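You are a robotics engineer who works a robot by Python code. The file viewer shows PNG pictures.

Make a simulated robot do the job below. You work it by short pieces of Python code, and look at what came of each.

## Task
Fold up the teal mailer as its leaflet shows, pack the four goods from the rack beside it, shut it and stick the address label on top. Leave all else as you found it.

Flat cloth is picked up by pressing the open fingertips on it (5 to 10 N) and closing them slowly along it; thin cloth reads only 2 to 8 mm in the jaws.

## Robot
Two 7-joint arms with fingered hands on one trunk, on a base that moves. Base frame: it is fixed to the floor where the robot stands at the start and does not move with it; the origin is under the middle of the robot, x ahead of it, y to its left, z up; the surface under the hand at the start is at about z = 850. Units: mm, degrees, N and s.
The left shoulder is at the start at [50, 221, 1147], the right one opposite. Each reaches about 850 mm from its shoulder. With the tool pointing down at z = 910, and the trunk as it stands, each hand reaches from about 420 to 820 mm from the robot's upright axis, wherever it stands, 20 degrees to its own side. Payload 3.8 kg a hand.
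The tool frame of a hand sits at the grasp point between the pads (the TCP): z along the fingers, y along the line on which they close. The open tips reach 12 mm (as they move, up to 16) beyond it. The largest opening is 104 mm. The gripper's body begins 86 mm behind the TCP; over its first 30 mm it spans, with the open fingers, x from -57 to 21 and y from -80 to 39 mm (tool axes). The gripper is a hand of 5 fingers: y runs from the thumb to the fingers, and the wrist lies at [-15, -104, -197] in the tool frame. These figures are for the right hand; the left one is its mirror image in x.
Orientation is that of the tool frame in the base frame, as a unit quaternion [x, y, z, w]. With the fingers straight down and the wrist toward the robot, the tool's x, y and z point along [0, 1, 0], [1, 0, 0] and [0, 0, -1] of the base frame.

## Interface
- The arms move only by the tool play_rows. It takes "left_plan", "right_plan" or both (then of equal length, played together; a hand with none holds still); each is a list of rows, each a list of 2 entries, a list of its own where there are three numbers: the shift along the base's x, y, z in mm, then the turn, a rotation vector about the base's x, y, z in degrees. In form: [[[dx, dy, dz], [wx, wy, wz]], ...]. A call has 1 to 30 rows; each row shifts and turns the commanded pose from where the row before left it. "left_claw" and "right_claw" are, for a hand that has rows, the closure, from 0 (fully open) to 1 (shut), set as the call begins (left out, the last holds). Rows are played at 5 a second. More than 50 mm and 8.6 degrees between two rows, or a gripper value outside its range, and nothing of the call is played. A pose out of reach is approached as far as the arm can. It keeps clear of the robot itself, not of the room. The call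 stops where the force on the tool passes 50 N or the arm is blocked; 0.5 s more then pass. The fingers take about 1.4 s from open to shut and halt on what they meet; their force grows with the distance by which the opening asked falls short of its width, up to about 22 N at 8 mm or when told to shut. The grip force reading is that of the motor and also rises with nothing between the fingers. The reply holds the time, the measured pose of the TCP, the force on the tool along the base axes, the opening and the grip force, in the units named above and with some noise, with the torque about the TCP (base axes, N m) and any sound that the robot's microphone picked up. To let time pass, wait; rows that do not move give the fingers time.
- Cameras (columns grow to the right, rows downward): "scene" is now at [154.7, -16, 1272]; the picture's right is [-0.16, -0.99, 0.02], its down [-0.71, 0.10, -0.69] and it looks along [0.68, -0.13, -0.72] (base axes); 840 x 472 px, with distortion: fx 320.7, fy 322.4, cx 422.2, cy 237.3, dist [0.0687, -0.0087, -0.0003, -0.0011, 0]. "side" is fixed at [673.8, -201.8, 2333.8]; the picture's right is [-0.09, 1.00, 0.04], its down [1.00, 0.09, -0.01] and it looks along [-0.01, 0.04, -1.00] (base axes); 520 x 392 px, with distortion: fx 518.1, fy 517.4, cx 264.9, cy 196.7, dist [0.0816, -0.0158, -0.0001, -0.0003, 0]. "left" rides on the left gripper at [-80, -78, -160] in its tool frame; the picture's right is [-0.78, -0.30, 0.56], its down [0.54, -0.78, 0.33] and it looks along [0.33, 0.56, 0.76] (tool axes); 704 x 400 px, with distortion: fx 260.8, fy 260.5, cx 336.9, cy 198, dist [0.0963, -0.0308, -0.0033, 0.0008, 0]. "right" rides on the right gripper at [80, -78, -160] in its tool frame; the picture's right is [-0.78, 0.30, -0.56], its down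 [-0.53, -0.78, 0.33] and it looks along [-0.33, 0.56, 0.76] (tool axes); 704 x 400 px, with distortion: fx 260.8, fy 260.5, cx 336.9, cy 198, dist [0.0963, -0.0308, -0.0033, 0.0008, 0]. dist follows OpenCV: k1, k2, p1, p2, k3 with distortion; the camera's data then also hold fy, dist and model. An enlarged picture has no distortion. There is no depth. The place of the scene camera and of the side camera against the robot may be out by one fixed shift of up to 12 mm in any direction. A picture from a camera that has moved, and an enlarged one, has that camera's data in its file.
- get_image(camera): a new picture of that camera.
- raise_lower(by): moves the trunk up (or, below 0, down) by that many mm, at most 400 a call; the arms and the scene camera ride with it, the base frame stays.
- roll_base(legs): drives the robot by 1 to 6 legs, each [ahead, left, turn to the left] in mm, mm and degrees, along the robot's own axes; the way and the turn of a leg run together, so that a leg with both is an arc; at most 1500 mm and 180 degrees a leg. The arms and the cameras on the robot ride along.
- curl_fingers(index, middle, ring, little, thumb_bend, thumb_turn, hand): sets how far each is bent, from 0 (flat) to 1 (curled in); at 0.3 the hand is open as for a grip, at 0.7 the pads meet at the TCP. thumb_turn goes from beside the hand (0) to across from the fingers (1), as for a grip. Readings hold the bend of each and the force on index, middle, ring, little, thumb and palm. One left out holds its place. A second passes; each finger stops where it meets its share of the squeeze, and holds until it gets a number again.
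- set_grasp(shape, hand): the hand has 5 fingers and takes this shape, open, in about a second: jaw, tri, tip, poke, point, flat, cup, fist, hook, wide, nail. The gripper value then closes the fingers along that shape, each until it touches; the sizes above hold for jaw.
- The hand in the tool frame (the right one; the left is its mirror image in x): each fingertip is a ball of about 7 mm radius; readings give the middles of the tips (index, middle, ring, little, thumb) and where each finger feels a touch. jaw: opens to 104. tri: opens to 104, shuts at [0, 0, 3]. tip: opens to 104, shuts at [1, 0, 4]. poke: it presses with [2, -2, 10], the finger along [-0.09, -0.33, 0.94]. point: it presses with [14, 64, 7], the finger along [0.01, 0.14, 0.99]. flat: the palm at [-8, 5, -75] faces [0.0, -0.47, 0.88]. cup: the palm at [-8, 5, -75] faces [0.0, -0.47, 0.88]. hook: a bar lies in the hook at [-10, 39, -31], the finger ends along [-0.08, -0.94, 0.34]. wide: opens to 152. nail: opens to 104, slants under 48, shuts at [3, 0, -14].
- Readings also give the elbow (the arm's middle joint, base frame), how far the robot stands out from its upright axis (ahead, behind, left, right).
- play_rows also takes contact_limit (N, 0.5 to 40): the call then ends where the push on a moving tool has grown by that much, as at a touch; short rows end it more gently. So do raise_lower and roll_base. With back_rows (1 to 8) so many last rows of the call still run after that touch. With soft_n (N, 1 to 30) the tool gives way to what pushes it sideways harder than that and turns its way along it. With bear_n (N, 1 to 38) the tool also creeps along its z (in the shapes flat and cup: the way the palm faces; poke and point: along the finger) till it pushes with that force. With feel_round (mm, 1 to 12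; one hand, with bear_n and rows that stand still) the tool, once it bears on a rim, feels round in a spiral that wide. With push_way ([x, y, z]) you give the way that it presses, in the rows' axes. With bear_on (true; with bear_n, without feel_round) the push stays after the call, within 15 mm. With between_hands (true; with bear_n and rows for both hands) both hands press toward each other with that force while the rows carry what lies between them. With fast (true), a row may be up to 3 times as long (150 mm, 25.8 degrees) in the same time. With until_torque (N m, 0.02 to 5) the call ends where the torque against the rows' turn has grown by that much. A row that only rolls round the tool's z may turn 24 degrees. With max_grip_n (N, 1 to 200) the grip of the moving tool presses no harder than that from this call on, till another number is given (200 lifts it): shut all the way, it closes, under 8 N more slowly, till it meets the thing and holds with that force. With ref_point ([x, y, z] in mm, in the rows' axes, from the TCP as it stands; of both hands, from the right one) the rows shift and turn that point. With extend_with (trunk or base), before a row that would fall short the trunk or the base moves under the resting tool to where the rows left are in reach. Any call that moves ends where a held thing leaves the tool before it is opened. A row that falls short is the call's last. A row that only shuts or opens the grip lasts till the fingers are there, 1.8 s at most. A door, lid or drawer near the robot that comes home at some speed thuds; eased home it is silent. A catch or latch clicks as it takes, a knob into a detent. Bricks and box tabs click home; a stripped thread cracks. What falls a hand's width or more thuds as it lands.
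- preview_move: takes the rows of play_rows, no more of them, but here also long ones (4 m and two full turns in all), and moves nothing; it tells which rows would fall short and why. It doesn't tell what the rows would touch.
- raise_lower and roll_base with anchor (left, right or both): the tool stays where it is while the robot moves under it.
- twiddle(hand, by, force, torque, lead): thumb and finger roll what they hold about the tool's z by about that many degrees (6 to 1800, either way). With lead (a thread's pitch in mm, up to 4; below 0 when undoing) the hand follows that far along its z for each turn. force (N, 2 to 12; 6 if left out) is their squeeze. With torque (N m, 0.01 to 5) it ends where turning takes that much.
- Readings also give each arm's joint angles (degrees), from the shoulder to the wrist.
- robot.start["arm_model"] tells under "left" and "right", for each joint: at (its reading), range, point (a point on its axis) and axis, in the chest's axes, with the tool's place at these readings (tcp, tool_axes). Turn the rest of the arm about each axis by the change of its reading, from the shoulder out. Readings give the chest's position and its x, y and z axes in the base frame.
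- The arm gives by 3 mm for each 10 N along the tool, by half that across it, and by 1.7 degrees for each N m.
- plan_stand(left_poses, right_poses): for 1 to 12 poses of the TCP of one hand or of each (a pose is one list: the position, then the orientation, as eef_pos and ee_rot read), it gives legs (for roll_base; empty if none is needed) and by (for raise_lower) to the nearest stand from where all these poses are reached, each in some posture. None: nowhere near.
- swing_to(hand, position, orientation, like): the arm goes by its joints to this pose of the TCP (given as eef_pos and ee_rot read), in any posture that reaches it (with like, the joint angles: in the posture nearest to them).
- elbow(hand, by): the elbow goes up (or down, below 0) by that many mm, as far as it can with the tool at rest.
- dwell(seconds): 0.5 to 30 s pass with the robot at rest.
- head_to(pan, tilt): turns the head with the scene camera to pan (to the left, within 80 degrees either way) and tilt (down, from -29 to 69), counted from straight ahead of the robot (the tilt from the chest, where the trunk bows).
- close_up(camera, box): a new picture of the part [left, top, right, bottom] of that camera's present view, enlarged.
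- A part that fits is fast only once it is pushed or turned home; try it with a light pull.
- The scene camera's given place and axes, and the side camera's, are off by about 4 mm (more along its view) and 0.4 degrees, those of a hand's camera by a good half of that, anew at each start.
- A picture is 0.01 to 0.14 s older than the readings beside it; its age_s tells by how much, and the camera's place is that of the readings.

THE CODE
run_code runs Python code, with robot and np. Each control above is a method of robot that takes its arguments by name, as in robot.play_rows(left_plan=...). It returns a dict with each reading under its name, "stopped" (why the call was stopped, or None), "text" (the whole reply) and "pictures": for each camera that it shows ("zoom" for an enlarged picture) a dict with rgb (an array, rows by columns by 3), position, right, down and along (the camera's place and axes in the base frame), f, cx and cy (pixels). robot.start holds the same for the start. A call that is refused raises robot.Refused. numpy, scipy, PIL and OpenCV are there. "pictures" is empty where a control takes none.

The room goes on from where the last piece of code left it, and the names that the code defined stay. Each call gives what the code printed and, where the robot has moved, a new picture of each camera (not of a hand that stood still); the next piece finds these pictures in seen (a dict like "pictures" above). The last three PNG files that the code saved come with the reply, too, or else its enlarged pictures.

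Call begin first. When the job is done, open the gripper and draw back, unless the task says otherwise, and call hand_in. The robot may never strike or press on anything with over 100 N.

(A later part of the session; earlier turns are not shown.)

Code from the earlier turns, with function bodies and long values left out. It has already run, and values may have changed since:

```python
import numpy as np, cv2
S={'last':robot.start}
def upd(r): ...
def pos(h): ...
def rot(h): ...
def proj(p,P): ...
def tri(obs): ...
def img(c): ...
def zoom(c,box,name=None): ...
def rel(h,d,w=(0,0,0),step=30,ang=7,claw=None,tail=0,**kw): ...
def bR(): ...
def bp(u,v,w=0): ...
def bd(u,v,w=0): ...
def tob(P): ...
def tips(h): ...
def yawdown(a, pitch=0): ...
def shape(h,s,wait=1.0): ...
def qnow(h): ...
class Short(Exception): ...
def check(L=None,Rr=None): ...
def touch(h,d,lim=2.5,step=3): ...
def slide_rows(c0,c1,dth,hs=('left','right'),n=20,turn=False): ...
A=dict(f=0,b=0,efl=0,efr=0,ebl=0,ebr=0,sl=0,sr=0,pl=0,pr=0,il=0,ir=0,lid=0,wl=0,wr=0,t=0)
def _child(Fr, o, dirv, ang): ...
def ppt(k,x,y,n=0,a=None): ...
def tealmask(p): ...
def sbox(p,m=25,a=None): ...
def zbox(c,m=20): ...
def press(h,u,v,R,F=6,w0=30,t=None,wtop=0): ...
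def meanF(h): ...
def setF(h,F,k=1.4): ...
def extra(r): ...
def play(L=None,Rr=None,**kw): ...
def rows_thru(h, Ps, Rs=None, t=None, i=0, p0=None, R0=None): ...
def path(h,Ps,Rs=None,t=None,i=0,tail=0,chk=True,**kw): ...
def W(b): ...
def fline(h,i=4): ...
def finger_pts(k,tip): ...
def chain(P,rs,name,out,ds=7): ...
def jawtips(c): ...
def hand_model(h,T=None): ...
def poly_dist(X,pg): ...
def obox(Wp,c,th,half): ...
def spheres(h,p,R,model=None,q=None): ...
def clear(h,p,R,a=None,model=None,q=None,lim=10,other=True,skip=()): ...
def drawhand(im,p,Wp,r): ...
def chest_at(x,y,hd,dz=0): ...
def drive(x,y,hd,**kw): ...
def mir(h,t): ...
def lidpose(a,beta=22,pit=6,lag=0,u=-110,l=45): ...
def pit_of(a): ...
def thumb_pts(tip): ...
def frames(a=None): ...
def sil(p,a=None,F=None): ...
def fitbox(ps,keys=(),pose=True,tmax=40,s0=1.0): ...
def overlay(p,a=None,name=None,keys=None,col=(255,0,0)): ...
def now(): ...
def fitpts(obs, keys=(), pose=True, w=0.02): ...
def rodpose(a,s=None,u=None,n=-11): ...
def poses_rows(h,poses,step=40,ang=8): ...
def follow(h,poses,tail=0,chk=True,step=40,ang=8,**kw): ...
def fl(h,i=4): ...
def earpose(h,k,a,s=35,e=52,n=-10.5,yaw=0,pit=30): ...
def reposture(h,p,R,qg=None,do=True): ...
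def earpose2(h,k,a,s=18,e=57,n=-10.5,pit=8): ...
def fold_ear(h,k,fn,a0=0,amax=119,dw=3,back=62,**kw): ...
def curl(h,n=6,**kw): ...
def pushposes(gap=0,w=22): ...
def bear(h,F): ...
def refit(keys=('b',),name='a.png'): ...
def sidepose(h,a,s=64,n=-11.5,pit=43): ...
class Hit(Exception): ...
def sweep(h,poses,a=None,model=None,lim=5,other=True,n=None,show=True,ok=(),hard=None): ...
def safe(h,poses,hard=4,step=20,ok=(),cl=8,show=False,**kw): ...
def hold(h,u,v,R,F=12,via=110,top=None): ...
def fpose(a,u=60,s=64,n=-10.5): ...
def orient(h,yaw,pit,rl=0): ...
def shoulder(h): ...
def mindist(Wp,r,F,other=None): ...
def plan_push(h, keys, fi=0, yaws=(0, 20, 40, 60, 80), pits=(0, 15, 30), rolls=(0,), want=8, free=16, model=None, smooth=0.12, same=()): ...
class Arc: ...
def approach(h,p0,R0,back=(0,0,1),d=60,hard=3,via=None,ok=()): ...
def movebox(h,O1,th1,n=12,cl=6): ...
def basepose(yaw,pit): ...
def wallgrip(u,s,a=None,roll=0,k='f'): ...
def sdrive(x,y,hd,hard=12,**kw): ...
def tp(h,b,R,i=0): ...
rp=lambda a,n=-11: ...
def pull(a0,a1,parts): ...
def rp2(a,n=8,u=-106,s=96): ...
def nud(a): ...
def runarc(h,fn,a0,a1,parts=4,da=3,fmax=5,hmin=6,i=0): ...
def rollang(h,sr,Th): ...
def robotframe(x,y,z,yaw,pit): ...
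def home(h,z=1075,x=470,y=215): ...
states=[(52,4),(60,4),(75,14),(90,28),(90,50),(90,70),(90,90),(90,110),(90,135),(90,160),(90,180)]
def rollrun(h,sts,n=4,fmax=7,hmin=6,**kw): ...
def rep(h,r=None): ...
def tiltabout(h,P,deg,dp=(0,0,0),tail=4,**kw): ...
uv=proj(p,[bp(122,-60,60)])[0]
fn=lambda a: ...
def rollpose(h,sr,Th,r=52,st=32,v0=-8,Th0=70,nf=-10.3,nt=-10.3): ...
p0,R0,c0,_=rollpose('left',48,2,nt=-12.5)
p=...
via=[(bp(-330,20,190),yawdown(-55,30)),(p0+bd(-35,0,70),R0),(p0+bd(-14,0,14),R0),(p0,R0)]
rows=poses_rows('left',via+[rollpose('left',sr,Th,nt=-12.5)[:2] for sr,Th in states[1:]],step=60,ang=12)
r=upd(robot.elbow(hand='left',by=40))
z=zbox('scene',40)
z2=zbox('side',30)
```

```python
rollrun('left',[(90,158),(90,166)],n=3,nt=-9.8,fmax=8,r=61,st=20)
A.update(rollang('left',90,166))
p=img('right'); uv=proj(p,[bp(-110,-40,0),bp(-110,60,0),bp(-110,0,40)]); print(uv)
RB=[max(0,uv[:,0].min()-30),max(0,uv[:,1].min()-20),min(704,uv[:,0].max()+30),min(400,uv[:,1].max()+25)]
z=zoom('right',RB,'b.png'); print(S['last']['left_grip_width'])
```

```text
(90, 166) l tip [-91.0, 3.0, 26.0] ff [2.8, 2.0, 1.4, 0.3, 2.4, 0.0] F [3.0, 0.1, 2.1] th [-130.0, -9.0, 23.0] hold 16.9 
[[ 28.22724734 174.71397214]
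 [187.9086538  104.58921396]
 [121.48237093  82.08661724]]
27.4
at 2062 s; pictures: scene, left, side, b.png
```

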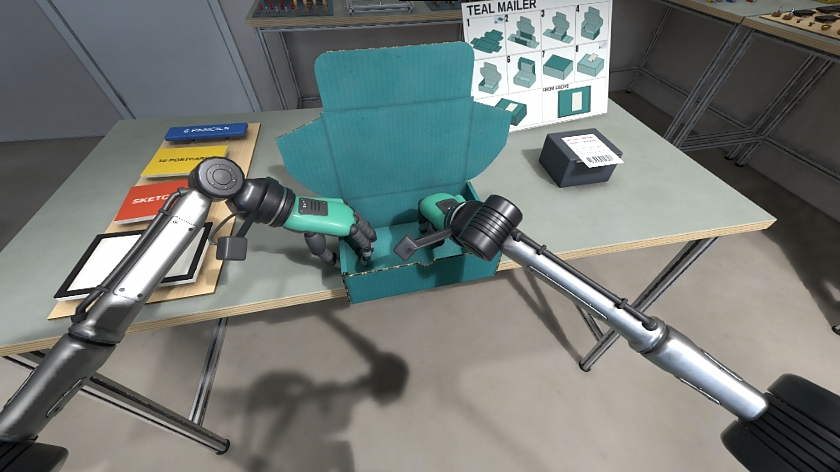

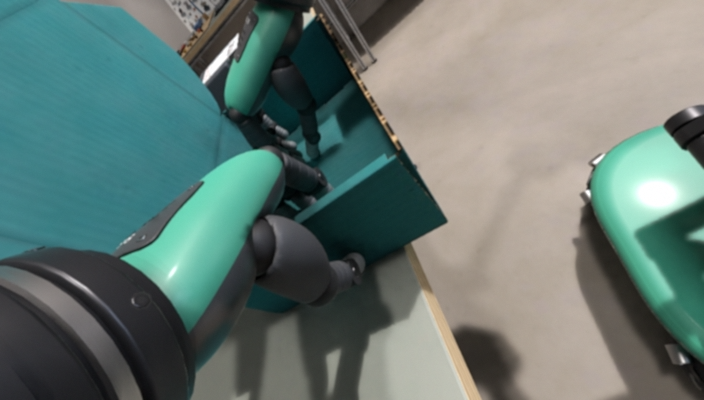

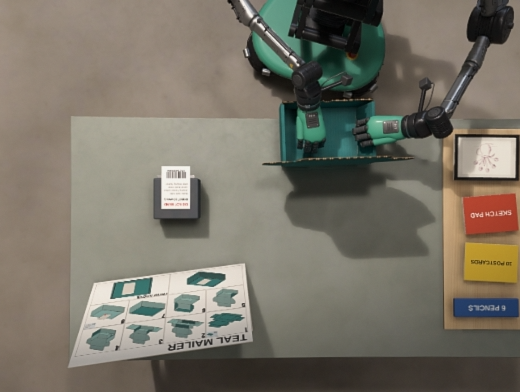

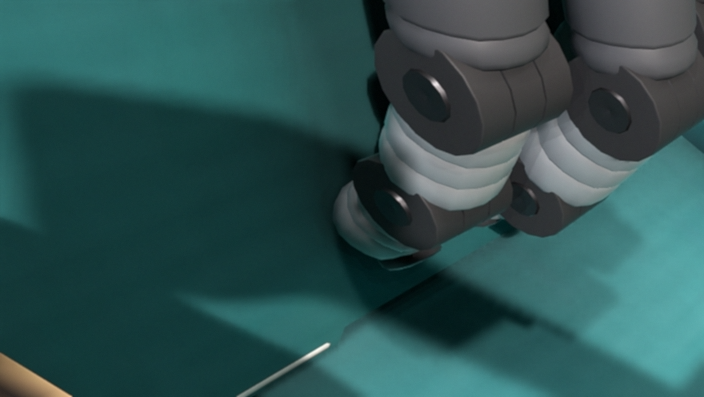

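```python
h='left'; clicks=0
def show(r):
    T=tob(tips(h)); print('mid',T[1].round(1),'th',T[4].round(1),r[h+'_finger forces'],(meanF(h)@bR()).round(1),r[h+'_grip_width'],r[h+'_gripper_force'],'hold',meanF('right')[2])
r=rel(h,bd(1,0,1.2),tail=3); show(r)
for c in (0.80,0.86,0.92,0.97):
    w0=r[h+'_grip_width']
    r=rel(h,bd(-1.5,0,0.3),claw=c,max_grip_n=200,tail=5); show(r); clicks+=r['text'].count('click')
    F=meanF(h)@bR()
    if abs(F[0])>2.5 or abs(F[2])>1.5:
        r=rel(h,bd(float(np.clip(F[0]*0.5,-3,3)),0,float(np.clip(F[2]*0.5,-2,2))),tail=4); show(r); clicks+=r['text'].count('click')
    if clicks>=2 or r[h+'_grip_width']<11: break
z=zoom('right',RB,'b.png')
```

```text
mid [-90.8   3.3  26.6] th [-131.4   -9.    21.3] [1.2, 1.2, 0.6, 0.4, 0.2, 0.0] [ 2.5 -0.2  1.2] 26.7 0.9 hold 16.65
mid [-92.8   1.6  25.8] th [-129.4   -8.6   23.5] [4.9, 2.6, 1.7, 1.0, 6.5, 0.0] [ 3.4 -0.1  0.9] 24.7 10.3 hold 16.48
mid [-92.6   3.4  26.5] th [-129.9   -8.6   23. ] [3.7, 2.2, 1.1, 0.5, 7.0, 0.0] [ 1.6 -0.9  0.2] 22.6 6.7 hold 16.26
mid [-94.7   2.3  27.3] th [-128.9   -8.9   23.5] [8.3, 4.0, 1.7, 1.6, 15.0, 0.0] [ 0.2 -0.5  0.6] 19.8 15.6 hold 16.39
mid [-97.3   2.9  26.2] th [-129.    -8.5   23.5] [10.9, 5.1, 1.4, 2.4, 17.5, 0.0] [ 2.6  0.3 -1.1] 18.1 22.1 hold 16.78
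mid [-97.3   2.8  26.2] th [-128.9   -8.7   23.4] [10.9, 5.2, 1.5, 2.2, 18.5, 0.0] [1.1 0.6 0.6] 18.0 21.8 hold 16.87
mid [-99.3   2.5  27. ] th [-129.7   -8.8   24.1] [11.3, 4.8, 1.3, 2.0, 16.7, 0.0] [1.9 1.  0.1] 18.0 22.2 hold 17.15
at 2072 s; pictures: scene, left, side, b.png
```

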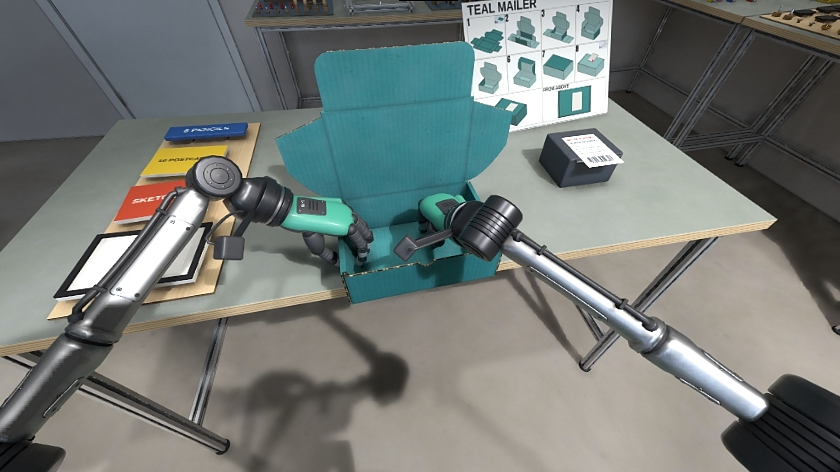

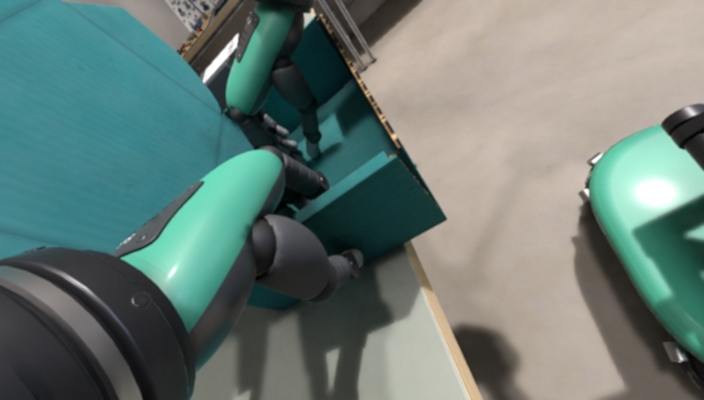

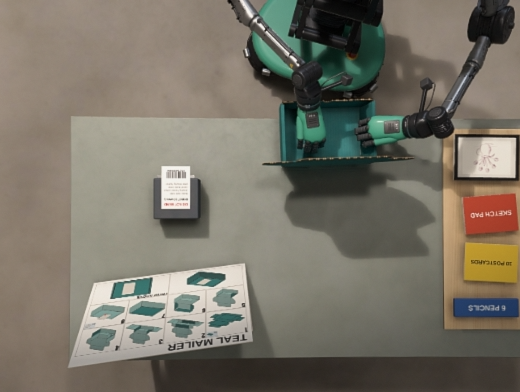

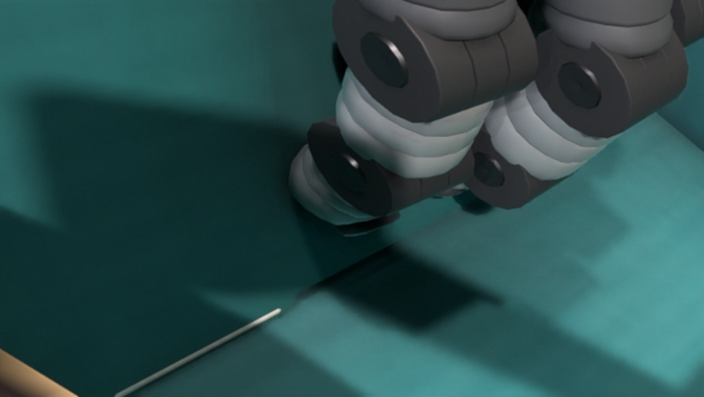

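```python
for i in range(6):
    F=meanF(h)@bR()
    r=tiltabout(h,tips(h)[4],2.5,dp=(float(np.clip(F[0]*0.2,-1,1)),0,float(np.clip(0.3+F[2]*0.3,-1,1)))); show(r); clicks+=r['text'].count('click')
    if clicks>=2 or r[h+'_grip_width']<11.5: break
z=zoom('right',RB,'b.png')
```

```text
mid [-99.3   2.8  28.2] th [-128.7   -7.9   24. ] [8.9, 3.7, 1.2, 2.5, 16.8, 0.0] [ 0.2  0.4 -0.5] 17.5 21.6 hold 17.1
mid [-101.8    1.8   29.3] th [-129.9   -8.8   24.4] [8.2, 2.9, 0.6, 2.3, 16.0, 0.1] [-1.7 -0.5 -4.8] 16.6 22.0 hold 14.96
mid [-104.4    1.3   29.4] th [-129.9   -9.3   23.7] [6.8, 1.9, 2.2, 3.0, 17.0, 0.1] [-2.7  0.1 -5.5] 14.8 22.5 hold 16.65
mid [-104.6    3.3   29.3] th [-128.8   -9.    22.1] [6.5, 1.4, 3.1, 3.6, 17.8, 0.0] [-2.6 -0.9 -0.4] 14.5 22.0 hold 15.49
mid [-104.7    3.5   30.2] th [-128.7   -8.6   22.1] [6.4, 0.9, 2.6, 7.9, 18.7, 0.0] [-0.7 -1.3 -0.6] 14.4 21.9 hold 16.74
mid [-104.     2.5   32.3] th [-128.8   -7.9   22.7] [6.9, 0.3, 1.8, 9.6, 18.3, 0.1] [ 1.6 -0.9 -1.5] 14.6 22.0 hold 15.95
at 2082 s; pictures: scene, left, side, b.png
```

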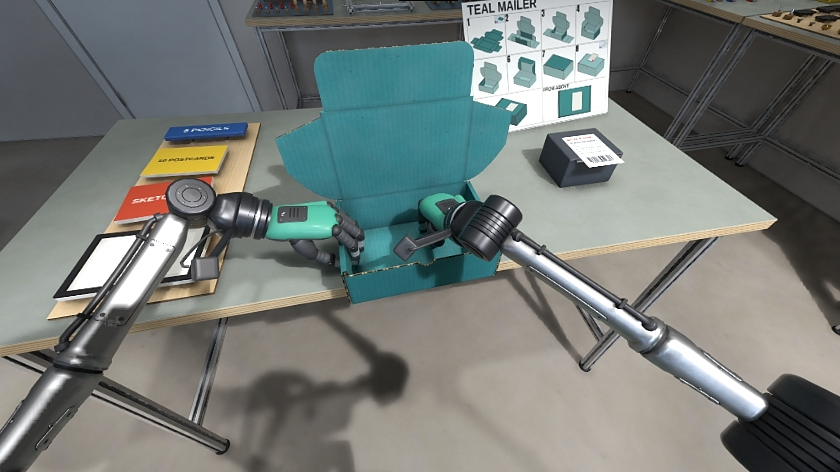

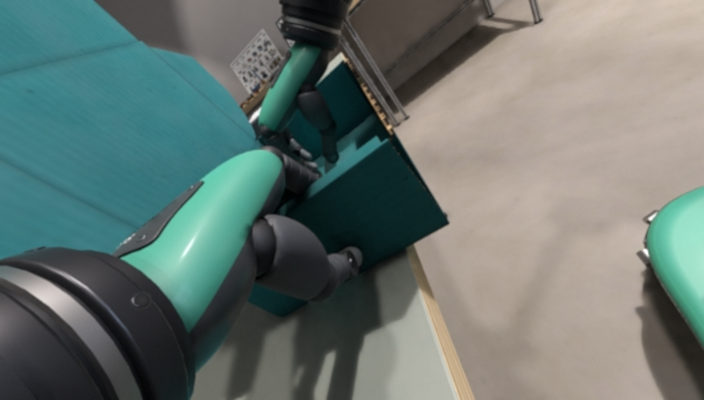

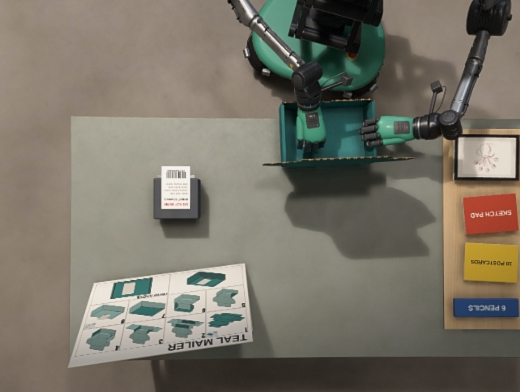

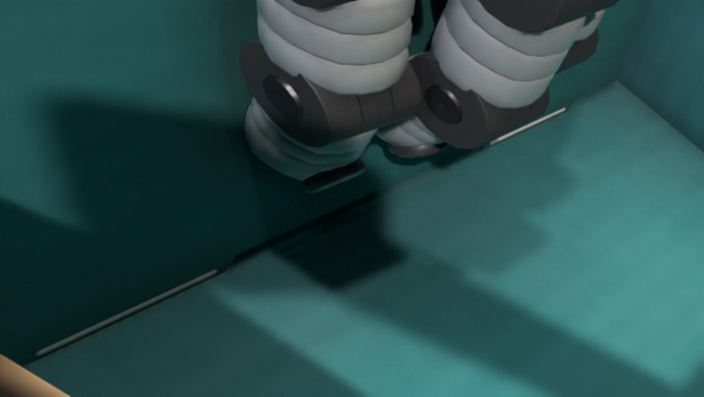

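```python
r=rel(h,[0,0,0],claw=0.76,tail=7); show(r)
z1,z2=refit((),name='a.png')
T=tob(tips(h)); uc=(T[1][0]+T[4][0])/2; print(uc)
R=yawdown(-90,2); p=bp(uc-1,-8,18)-R.apply([0,0,3.5])
safe(h,[(p,R)],hard=-4,step=4,ang=3,cl=4); show(S['last'])
r=rel(h,[0,0,0],claw=1.0,tail=8); show(r)
z=zoom('right',RB,'b.png')
```

```text
mid [-99.9   3.2  33.1] th [-136.4   -8.3   19.1] [0.1, 0.1, 0.0, 1.2, 0.1, 0.1] [ 0.6 -0.2 -0.6] 23.2 0.1 hold 16.12
fit [466.4  17.4 853. ] 7.1 {} 18829 4s
-118.27406515947538
Traceback (most recent call last):
  File "code183", line 5, in <module>
    safe(h,[(p,R)],hard=-4,step=4,ang=3,cl=4); show(S['last'])
    ~~~~^^^^^^^^^^^^^^^^^^^^^^^^^^^^^^^^^^^^^
Hit: [(-7.0, 'index', 'il'), (-7.0, 'middle', 'il'), (-5.8, 'ring', 'il'), (-4.4, 'little', 'il')]
at 2085 s; pictures: scene, left, side, a.png
```

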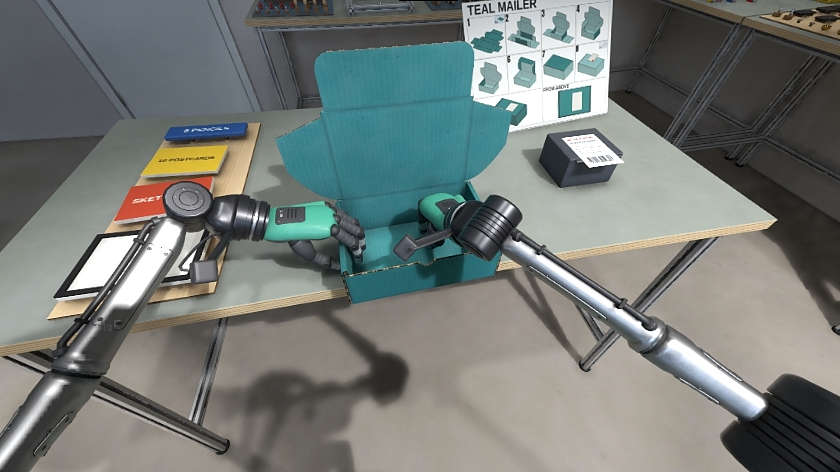

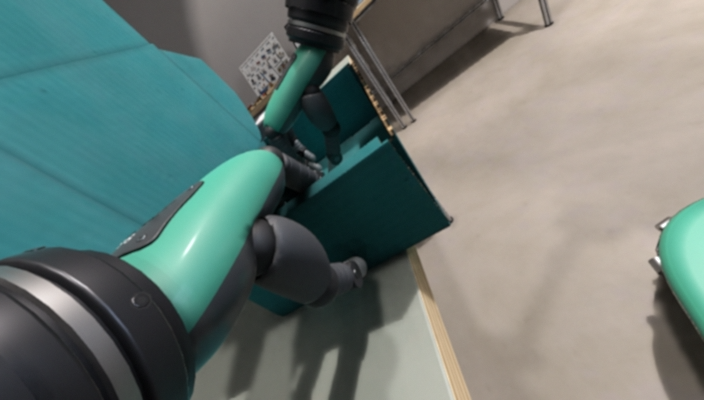

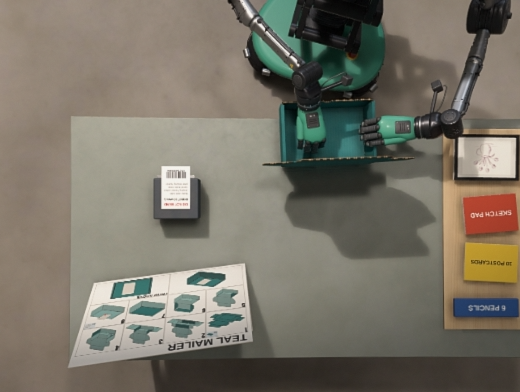

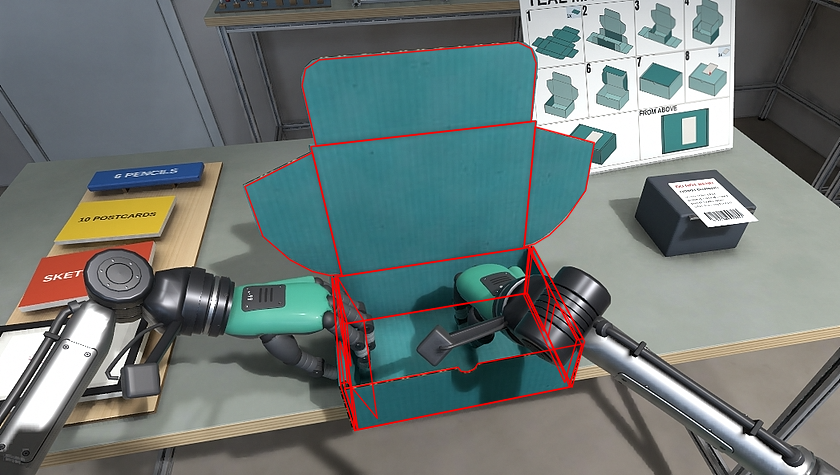

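```python
A.update(rollang('left',90,177))
safe(h,[(p,R)],hard=-4,step=4,ang=3,cl=4); show(S['last'])
r=rel(h,[0,0,0],claw=1.0,tail=8); show(r)
z=zoom('right',RB,'b.png')
```

```text
mid [-101.1    3.4   17.8] th [-141.1   -7.1   18.6] [0.0, 0.1, 0.1, 0.0, 0.1, 0.0] [-0.4  1.  -0.1] 23.9 0.1 hold 16.6
mid [-110.2    5.    18.8] th [-129.    -6.9   18. ] [9.1, 2.0, 1.2, 2.6, 17.8, 0.0] [-0.7 -0.4  0.1] 9.7 21.7 hold 16.07
at 2090 s; pictures: scene, left, side, b.png
```

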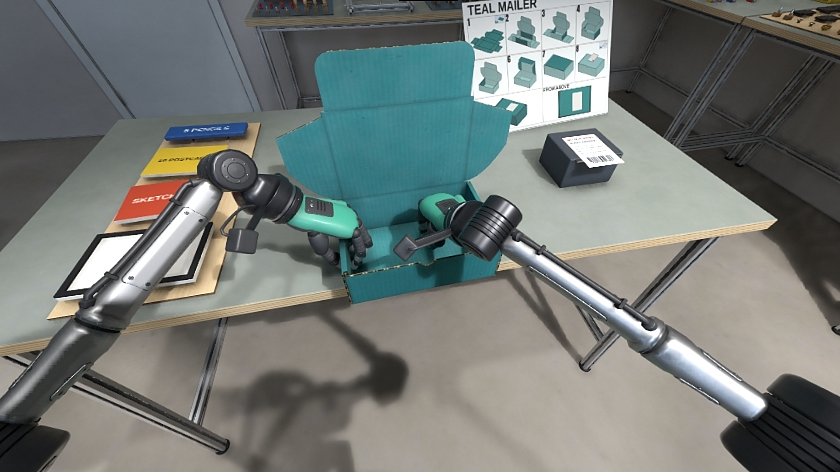

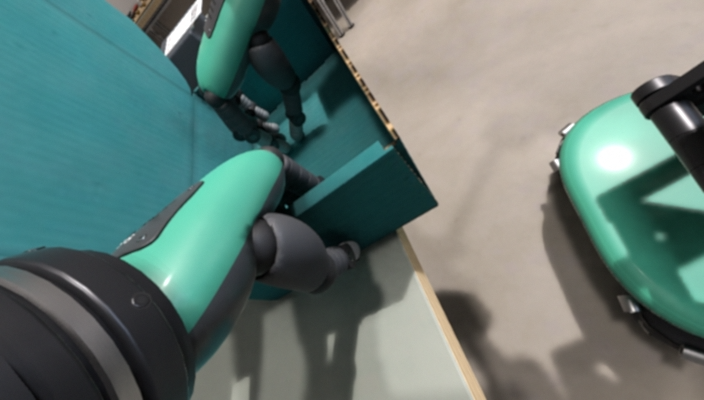

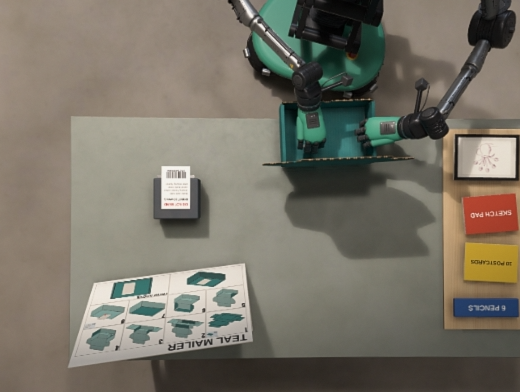

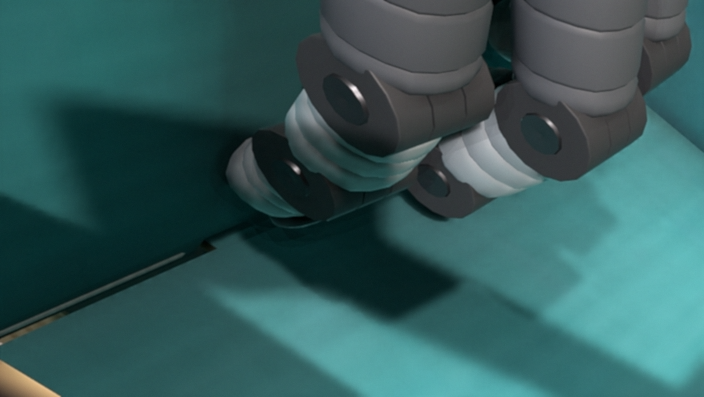

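```python
r=tiltabout(h,tips(h)[4],-3,dp=(0,0,-0.7)); show(r)
r=rel(h,[0,0,0],claw=0.9,tail=6); show(r)
r=rel(h,[0,0,0],claw=0.72,tail=6); show(r)
R=yawdown(-90,0); p=bp(-120,-8,58)-R.apply([0,0,3.5])
A.update(rollang('left',90,180))
safe(h,[(p,R)],hard=-2,step=8,cl=4)
z=zoom('right',RB,'b.png')
```

```text
mid [-110.1    5.1   18.2] th [-128.8   -6.9   18.3] [9.4, 2.0, 1.2, 2.2, 18.1, 0.0] [-3.4 -2.2  0.1] 9.2 21.7 hold 16.03
  !! heard: click, click
mid [-107.6    4.2   17.7] th [-129.6   -6.7   18.3] [1.1, 0.2, 1.9, 0.3, 2.8, 0.0] [ 0.1 -0.4  0.7] 12.9 2.8 hold 15.82
mid [-101.     3.6   16.1] th [-144.2   -5.3   18.1] [0.1, 0.1, 0.1, 0.1, 0.0, 0.0] [ 0.1 -0.1  0.1] 27.9 0.0 hold 16.01
at 2099 s; pictures: scene, left, side, b.png
```

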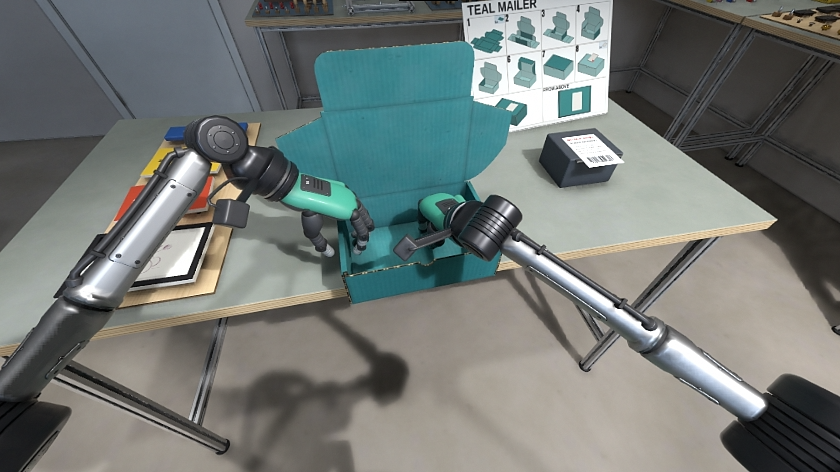

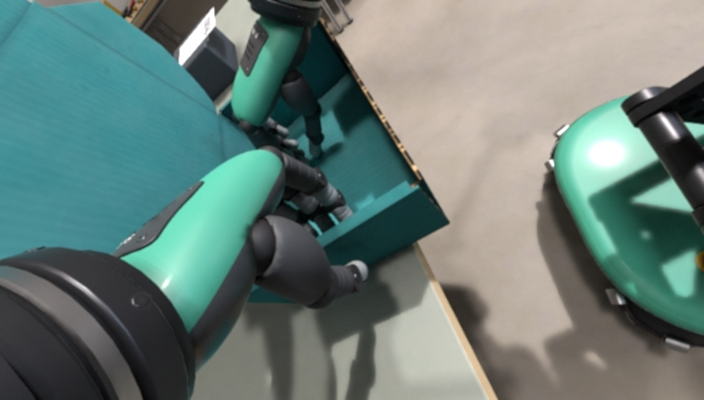

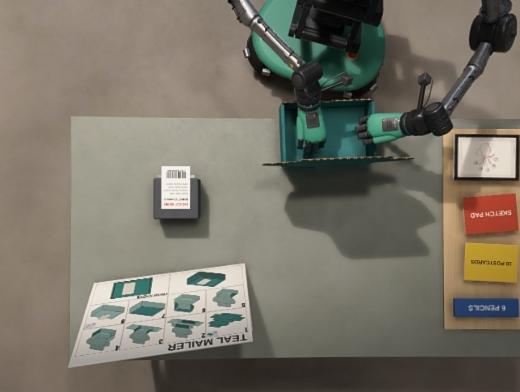

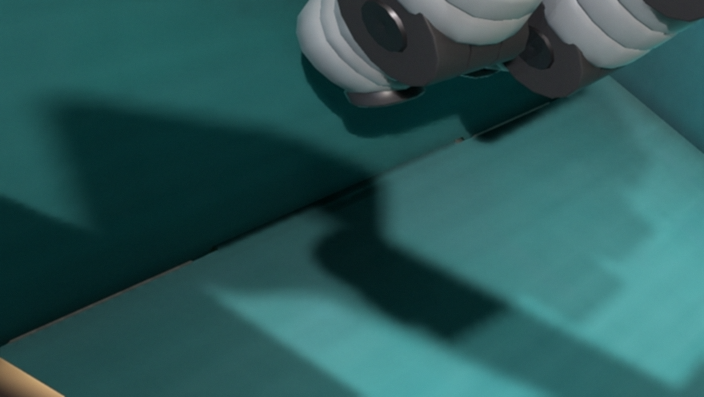

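```python
now()
safe('right',[(pos('right')+bd(0,0,140),rot('right'))],hard=-3,step=15)
safe('right',[(bp(200,-50,215),yawdown(15,14))],hard=8,step=25,cl=0,show=True)
r=rel('left',bd(0,0,-10),tail=1)
r=rel('left',[0,0,0],claw=1.0,max_grip_n=14,tail=8); show(r)
z,z2=refit((),name=None)
movebox('left',(535,22),4.8,n=8)
z,z2=refit(('b','f'))
r=rel('left',[0,0,0],claw=0.7,tail=6)
safe('left',[(pos('left')+[0,0,90],rot('left'))],hard=-2,step=15)
```

```text
05:49 sim 2098.5
 leg 0 ikerr 0.0 q [49, 49, -27, 117, 61, -73, 13] []
mid [-110.9    2.7   46.5] th [-129.1   -9.6   47.4] [8.3, 2.5, 1.3, 0.3, 12.8, 0.0] [ 0.1 -0.1 -0. ] 4.7 14.3 hold -0.18
fit [474.4  21.1 853. ] 11.1 {} 21899 1s
l tip [-128.0, -8.0, 47.0] ff [7.9, 2.3, 1.6, 1.0, 12.7, 0.0] F [-0.1, 0.1, -0.1] {'O': array([533.27040624,  22.73671456, 853.        ]), 'th': np.float64(5.086217190360247)}
fit [533.8  20.  853. ] 4.5 {'b': 90.1, 'f': 85.4} 17619 1s
at 2121 s; pictures: scene, right, left, side, a.png
```

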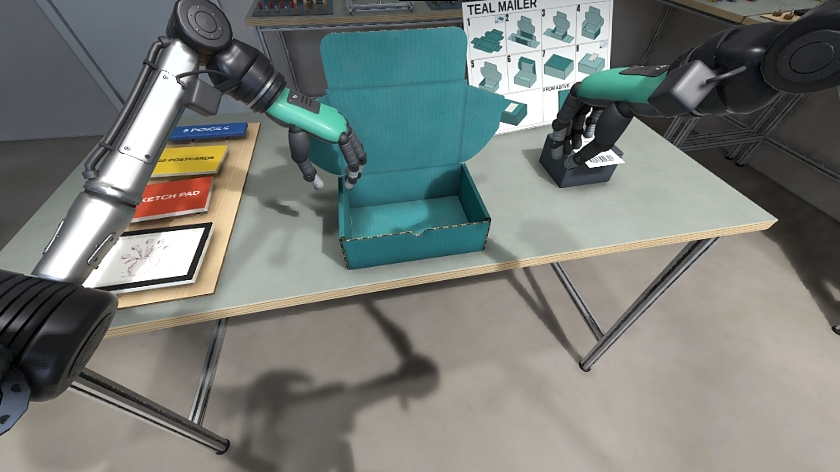

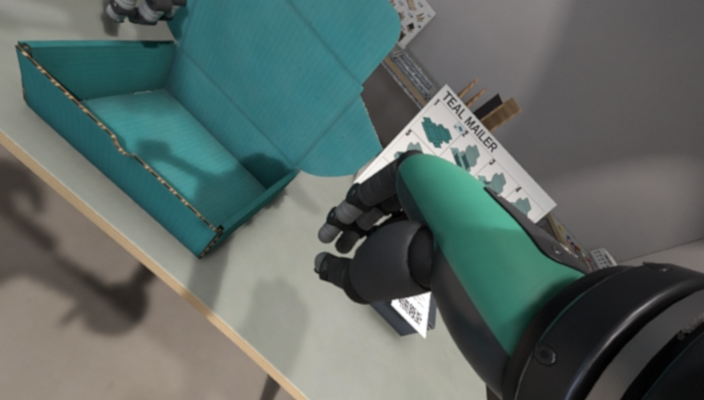

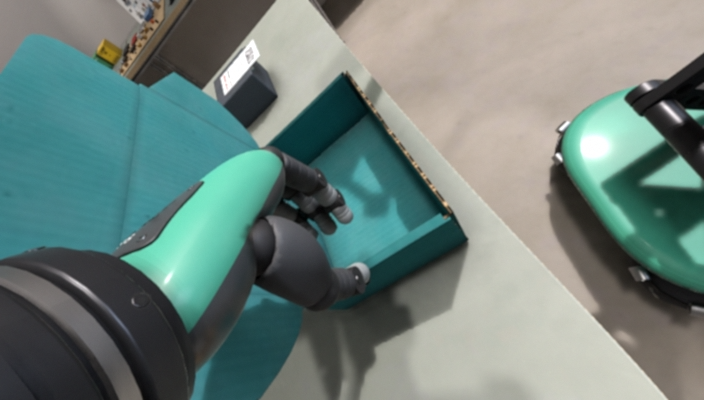

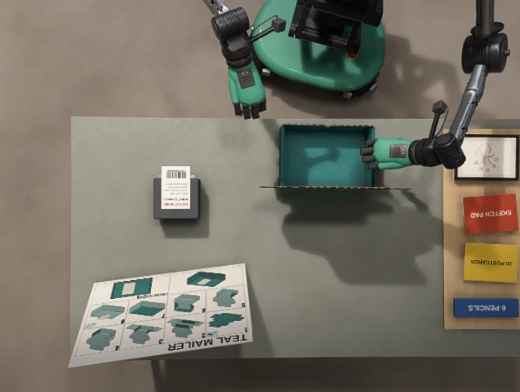

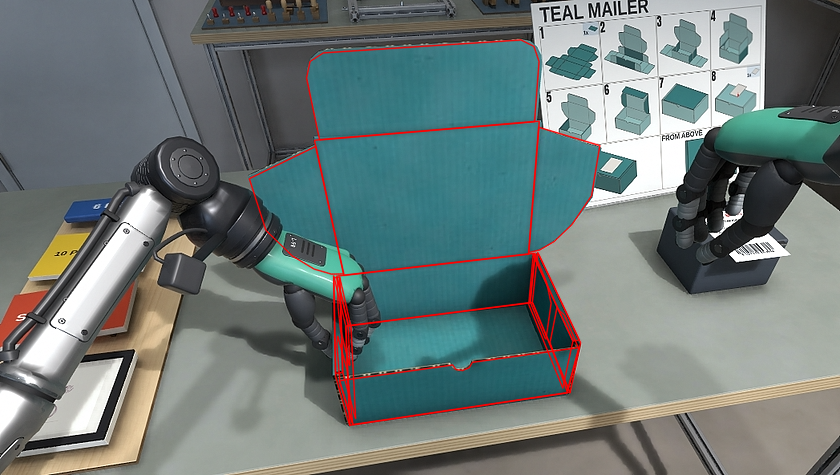

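```python
A['f']=88
safe('left',[(bp(-200,-60,210),yawdown(-50,10)),(bp(-280,-60,230),yawdown(-15,15))],hard=10,step=25,cl=0,show=True)
print(qnow('left').round(),qnow('right').round())
safe('right',[(bp(230,-110,230),yawdown(0,14))],hard=8,step=25,cl=0,show=True)
sdrive(-60,60,4.8)
sdrive(-60,400,4.8)
upd(robot.head_to(pan=4,tilt=36))
p=img('scene'); print(p['position']); uv=proj(p,[[415,365,850],[415,600,850],[985,400,900],[985,620,900]]); print(uv)
zr1=zoom('scene',[uv[:,0].min()-25,uv[:,1].min()-15,uv[:,0].max()+25,uv[:,1].max()+15],'a.png')
zs=zoom('side',[430,120,520,335],'b.png')
```

```text
leg 0 ikerr 0.0 q [30, 42, 4, 122, 65, -91, -5] []
 leg 1 ikerr 0.0 q [18, 42, 17, 135, 44, -95, 19] []
[ 17.  45.  16. 135.  45. -93.  21.] [ 49.  50. -26. 117.  61. -74.  12.]
 leg 0 ikerr 0.0 q [51, 50, -27, 121, 48, -81, 30] []
base [-57.7, 57.2, 4.8] None stops so far: 1, the hardest at 53 N
base [-64.2, 406.3, 4.5] None stops so far: 1, the hardest at 53 N
[  74.7  423.4 1324.7]
[[486.10578462 316.81795753]
 [355.37290556 301.10180082]
 [476.40969136 142.56289745]
 [403.10562249 138.27962514]]
at 2131 s; pictures: scene, right, left, side, a.png, b.png
```

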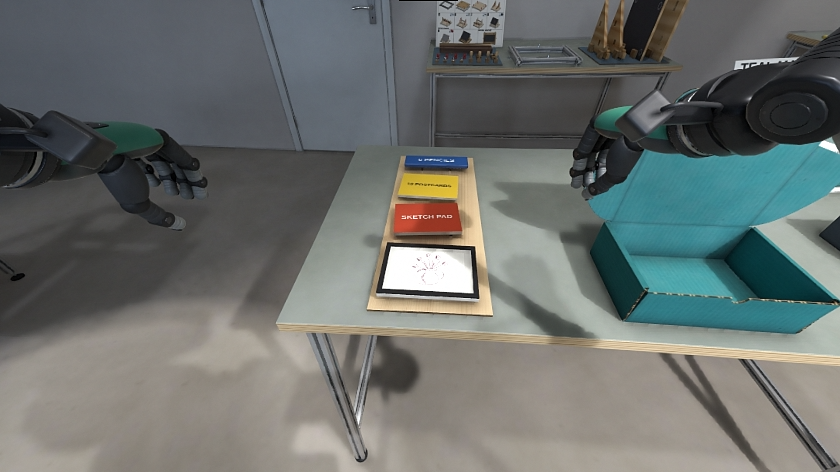

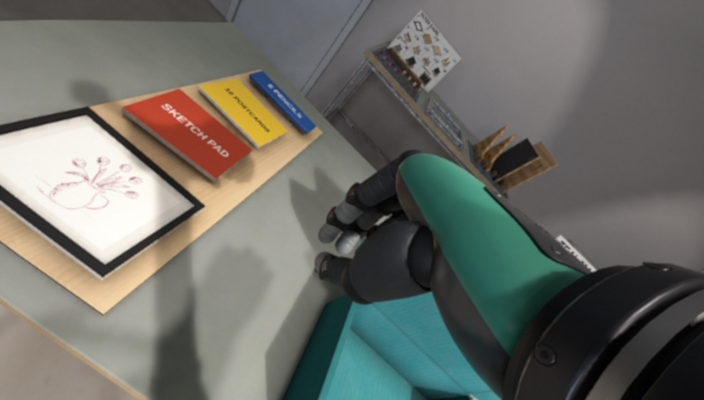

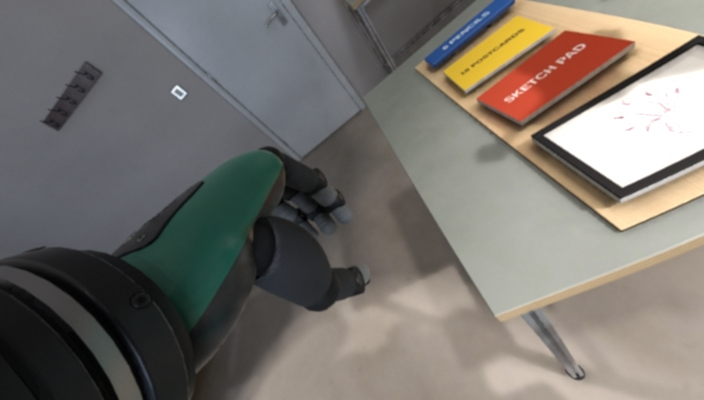

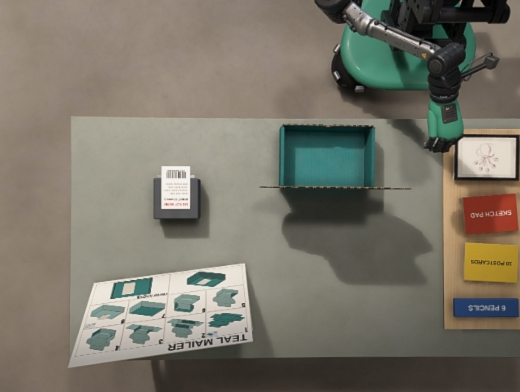

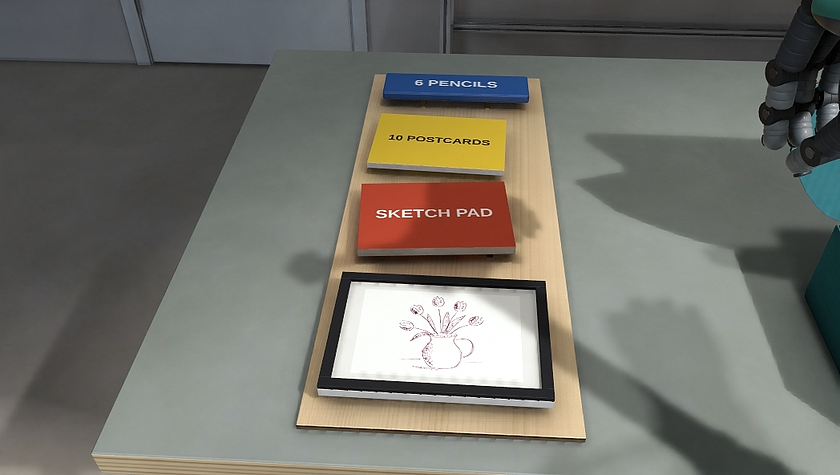

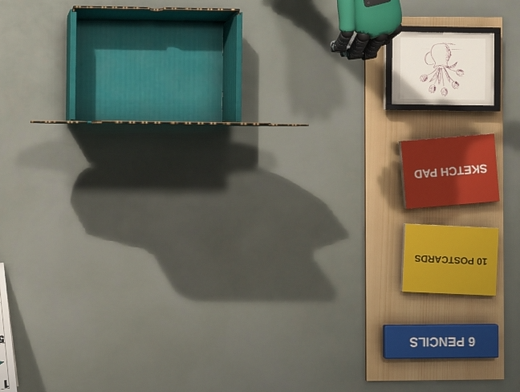

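```python
zr2=zoom('right',[0,60,340,300],'a.png')
zr3=zoom('left',[400,0,704,235],'b.png')
zs=zoom('side',[440,125,520,330],'c.png')
print(zr2['position'],zr3['position'],zs['position'])
```

```text
[ 347.6  299.  1219.8] [ 253.1  670.8 1217.7] [ 673.8 -201.8 2333.8]
at 2131 s; pictures: a.png, b.png, c.png
```

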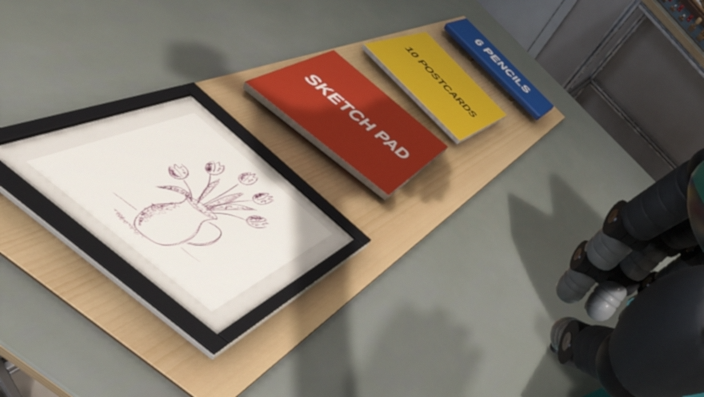

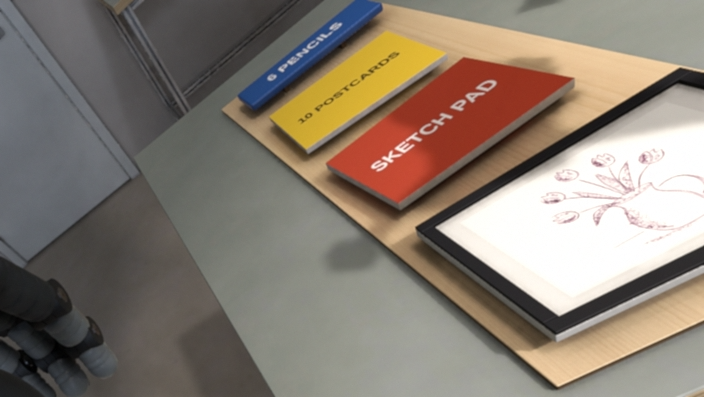

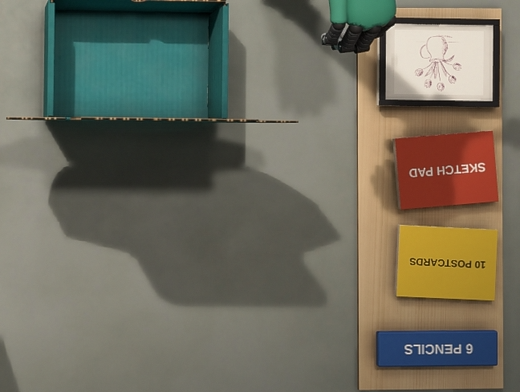

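```python
O_={'frame':{'NL':[(zr1,(317,388)),(zr3,(555,335)),(zs,(500,18))],'NR':[(zr1,(555,402)),(zr2,(214,355))],'FR':[(zr1,(545,281)),(zr2,(371,240)),(zr3,(682,68)),(zs,(381,106))],'FL':[(zr1,(342,272)),(zr2,(195,82)),(zr3,(416,228)),(zs,(500,107))]},
'pad':{'NL':[(zr1,(357,249)),(zr2,(243,81)),(zr3,(399,204)),(zs,(493,131))],'NR':[(zr1,(516,247)),(zr2,(388,194)),(zr3,(575,78)),(zs,(395,139))],'FR':[(zr1,(504,182)),(zr2,(449,147)),(zr3,(464,57)),(zs,(401,210))],'FL':[(zr1,(361,184)),(zr2,(334,50)),(zr3,(327,163)),(zs,(498,203))]},
'cards':{'NL':[(zr1,(367,164)),(zr2,(363,44)),(zr3,(307,150)),(zs,(496,228))],'NR':[(zr1,(504,171)),(zr2,(457,140)),(zr3,(447,54)),(zs,(399,225))],'FR':[(zr1,(506,120)),(zr2,(507,115)),(zr3,(388,31)),(zs,(397,297))],'FL':[(zr1,(381,113)),(zr2,(424,32)),(zr3,(270,117)),(zs,(493,301))]},
'pencils':{'NL':[(zr1,(383,92)),(zr2,(445,24)),(zr3,(254,105)),(zs,(497,331))],'NR':[(zr1,(529,96)),(zr2,(538,118)),(zs,(377,331))],'FR':[(zr1,(526,77)),(zr2,(555,106)),(zs,(377,366))],'FL':[(zr1,(386,73)),(zr2,(465,17)),(zr3,(238,96)),(zs,(497,367))]}}
G={}
for k,d in O_.items():
    P={}
    for c,o in d.items():
        X,res=tri(o); P[c]=X; print(k,c,X.round(1),res)
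    c=np.mean(list(P.values()),0); ev=(P['FL']-P['NL']+P['FR']-P['NR'])/2; eu=(P['NR']-P['NL']+P['FR']-P['FL'])/2
    th=np.degrees(np.arctan2(eu[0],-eu[1]))*.6+np.degrees(np.arctan2(ev[1],ev[0]))*.4
    G[k]=dict(c=c,L=np.linalg.norm(eu),Wd=np.linalg.norm(ev),th=th); print('  ',k,c.round(1),round(G[k]['L'],1),round(G[k]['Wd'],1),round(th,1))
for nm,o in [('frame bot NL',[(zr1,(319,396)),(zr3,(557,342))]),('pad bot NL',[(zr1,(358,255)),(zr3,(400,210))]),('board NL',[(zr1,(296,426)),(zr3,(557,386))]),('board FL',[(zr1,(374,74)),(zr3,(222,110)),(zr2,(462,15))])]:
    X,res=tri(o); print(nm,X.round(1),res)
```

```text
frame NL [416.2 558.5 883.4] [3.2, 4.7, 1.8]
frame NR [435.8 379.2 869.4] [0.3, 0.3]
frame FR [561.2 389.4 880.5] [2.6, 3.0, 1.4, 1.9]
frame FL [547.4 567.6 881.7] [3.7, 4.0, 1.7, 2.4]
   frame [490.1 473.7 878.8] 179.6 128.8 4.9
pad NL [582.7 562.2 878.7] [3.1, 2.5, 1.9, 1.5]
pad NR [607.9 417.1 877.6] [3.1, 2.3, 1.8, 1.1]
pad FR [711.4 433.9 876.7] [3.7, 3.8, 1.4, 1.7]
pad FL [687.6 579.2 876.6] [4.7, 2.7, 3.3, 1.8]
   pad [647.4 498.1 877.4] 147.3 105.5 9.4
cards NL [726.3 581.4 875.6] [4.4, 3.4, 1.8, 0.9]
cards NR [733.5 435.9 874.1] [2.6, 1.1, 1.8, 0.2]
cards FR [839.1 439.1 874. ] [4.1, 3.3, 2.6, 2.4]
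cards FL [833.2 586.1 873.8] [4.3, 1.6, 3.4, 1.2]
   cards [783.  510.6 874.4] 146.4 106.3 2.4
pencils NL [876.3 591.4 878. ] [4.7, 2.8, 4.1, 2.9]
pencils NR [893.  415.5 874.2] [2.7, 2.8, 0.6]
pencils FR [944.8 419.7 875.1] [4.7, 5.0, 1.1]
pencils FL [929.5 597.8 876.2] [4.8, 1.8, 4.5, 2.2]
   pencils [910.9 506.1 875.8] 177.7 52.8 5.4
frame bot NL [419.9 557.8 869.3] [3.7, 3.7]
pad bot NL [579.7 562.6 873.6] [2.2, 2.2]
board NL [399.9 571.5 856.3] [4.3, 4.3]
board FL [959.3 619.9 857.2] [5.1, 2.4, 2.8]
at 2131 s; pictures: none, as the robot has not moved
```

```python
sdrive(-40,40,4.8)
print(pos('left'),pos('right'))
shape('left','wide',3)
WT=[]
for c in (0,0.1,0.15,0.2,0.3,0.35):
    r=rel('left',[0,0,0],claw=c,max_grip_n=200,tail=7); WT.append((c,r['left_grip_width'],r['left_fingertips'])); print(c,r['left_grip_width'],r['left_fingertips'],r['left_bend'])
r=rel('left',[0,0,0],claw=0.15,tail=7)
upd(robot.head_to(pan=20,tilt=36))
```

```text
base [-37.3, 41.5, 4.4] None stops so far: 1, the hardest at 53 N
[ 389.9  393.  1083.3] [ 507.4 -106.3 1084. ]
0 152.0 [[-5.6, 82.2, -14.2], [11.1, 82.5, -13.2], [27.4, 84.0, -17.2], [45.4, 78.2, -37.3], [0.2, -83.2, -14.3]] [0.14, 0.16, 0.13, 0.0, 0.0, 1.0]
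0.1 137.5 [[-6.1, 74.3, -8.3], [11.2, 76.5, -6.4], [27.7, 76.5, -10.4], [44.5, 71.7, -31.5], [-0.2, -76.3, -7.9]] [0.21, 0.21, 0.19, 0.1, 0.0, 1.0]
0.15 129.0 [[-5.4, 71.4, -4.7], [11.4, 71.7, -4.5], [28.9, 72.3, -6.8], [42.9, 67.7, -27.2], [0.1, -71.8, -6.4]] [0.23, 0.23, 0.22, 0.16, 0.0, 1.0]
0.2 122.1 [[-6.3, 67.3, -1.9], [10.8, 68.4, -0.9], [28.2, 68.4, -5.0], [43.5, 64.8, -25.6], [0.3, -68.1, -3.9]] [0.26, 0.25, 0.24, 0.19, 0.0, 0.98]
0.3 104.4 [[-6.5, 55.5, 4.2], [10.5, 60.3, 4.5], [26.5, 60.6, 0.0], [43.1, 58.0, -20.4], [0.6, -60.9, 0.7]] [0.32, 0.29, 0.29, 0.29, 0.34, 0.97]
0.35 96.4 [[-5.6, 56.3, 1.8], [10.5, 55.4, 4.2], [27.5, 56.5, 0.5], [43.0, 56.1, -18.8], [-0.3, -56.9, 2.9]] [0.32, 0.32, 0.32, 0.32, 0.32, 0.97]
at 2154 s; pictures: scene, right, left, side
```

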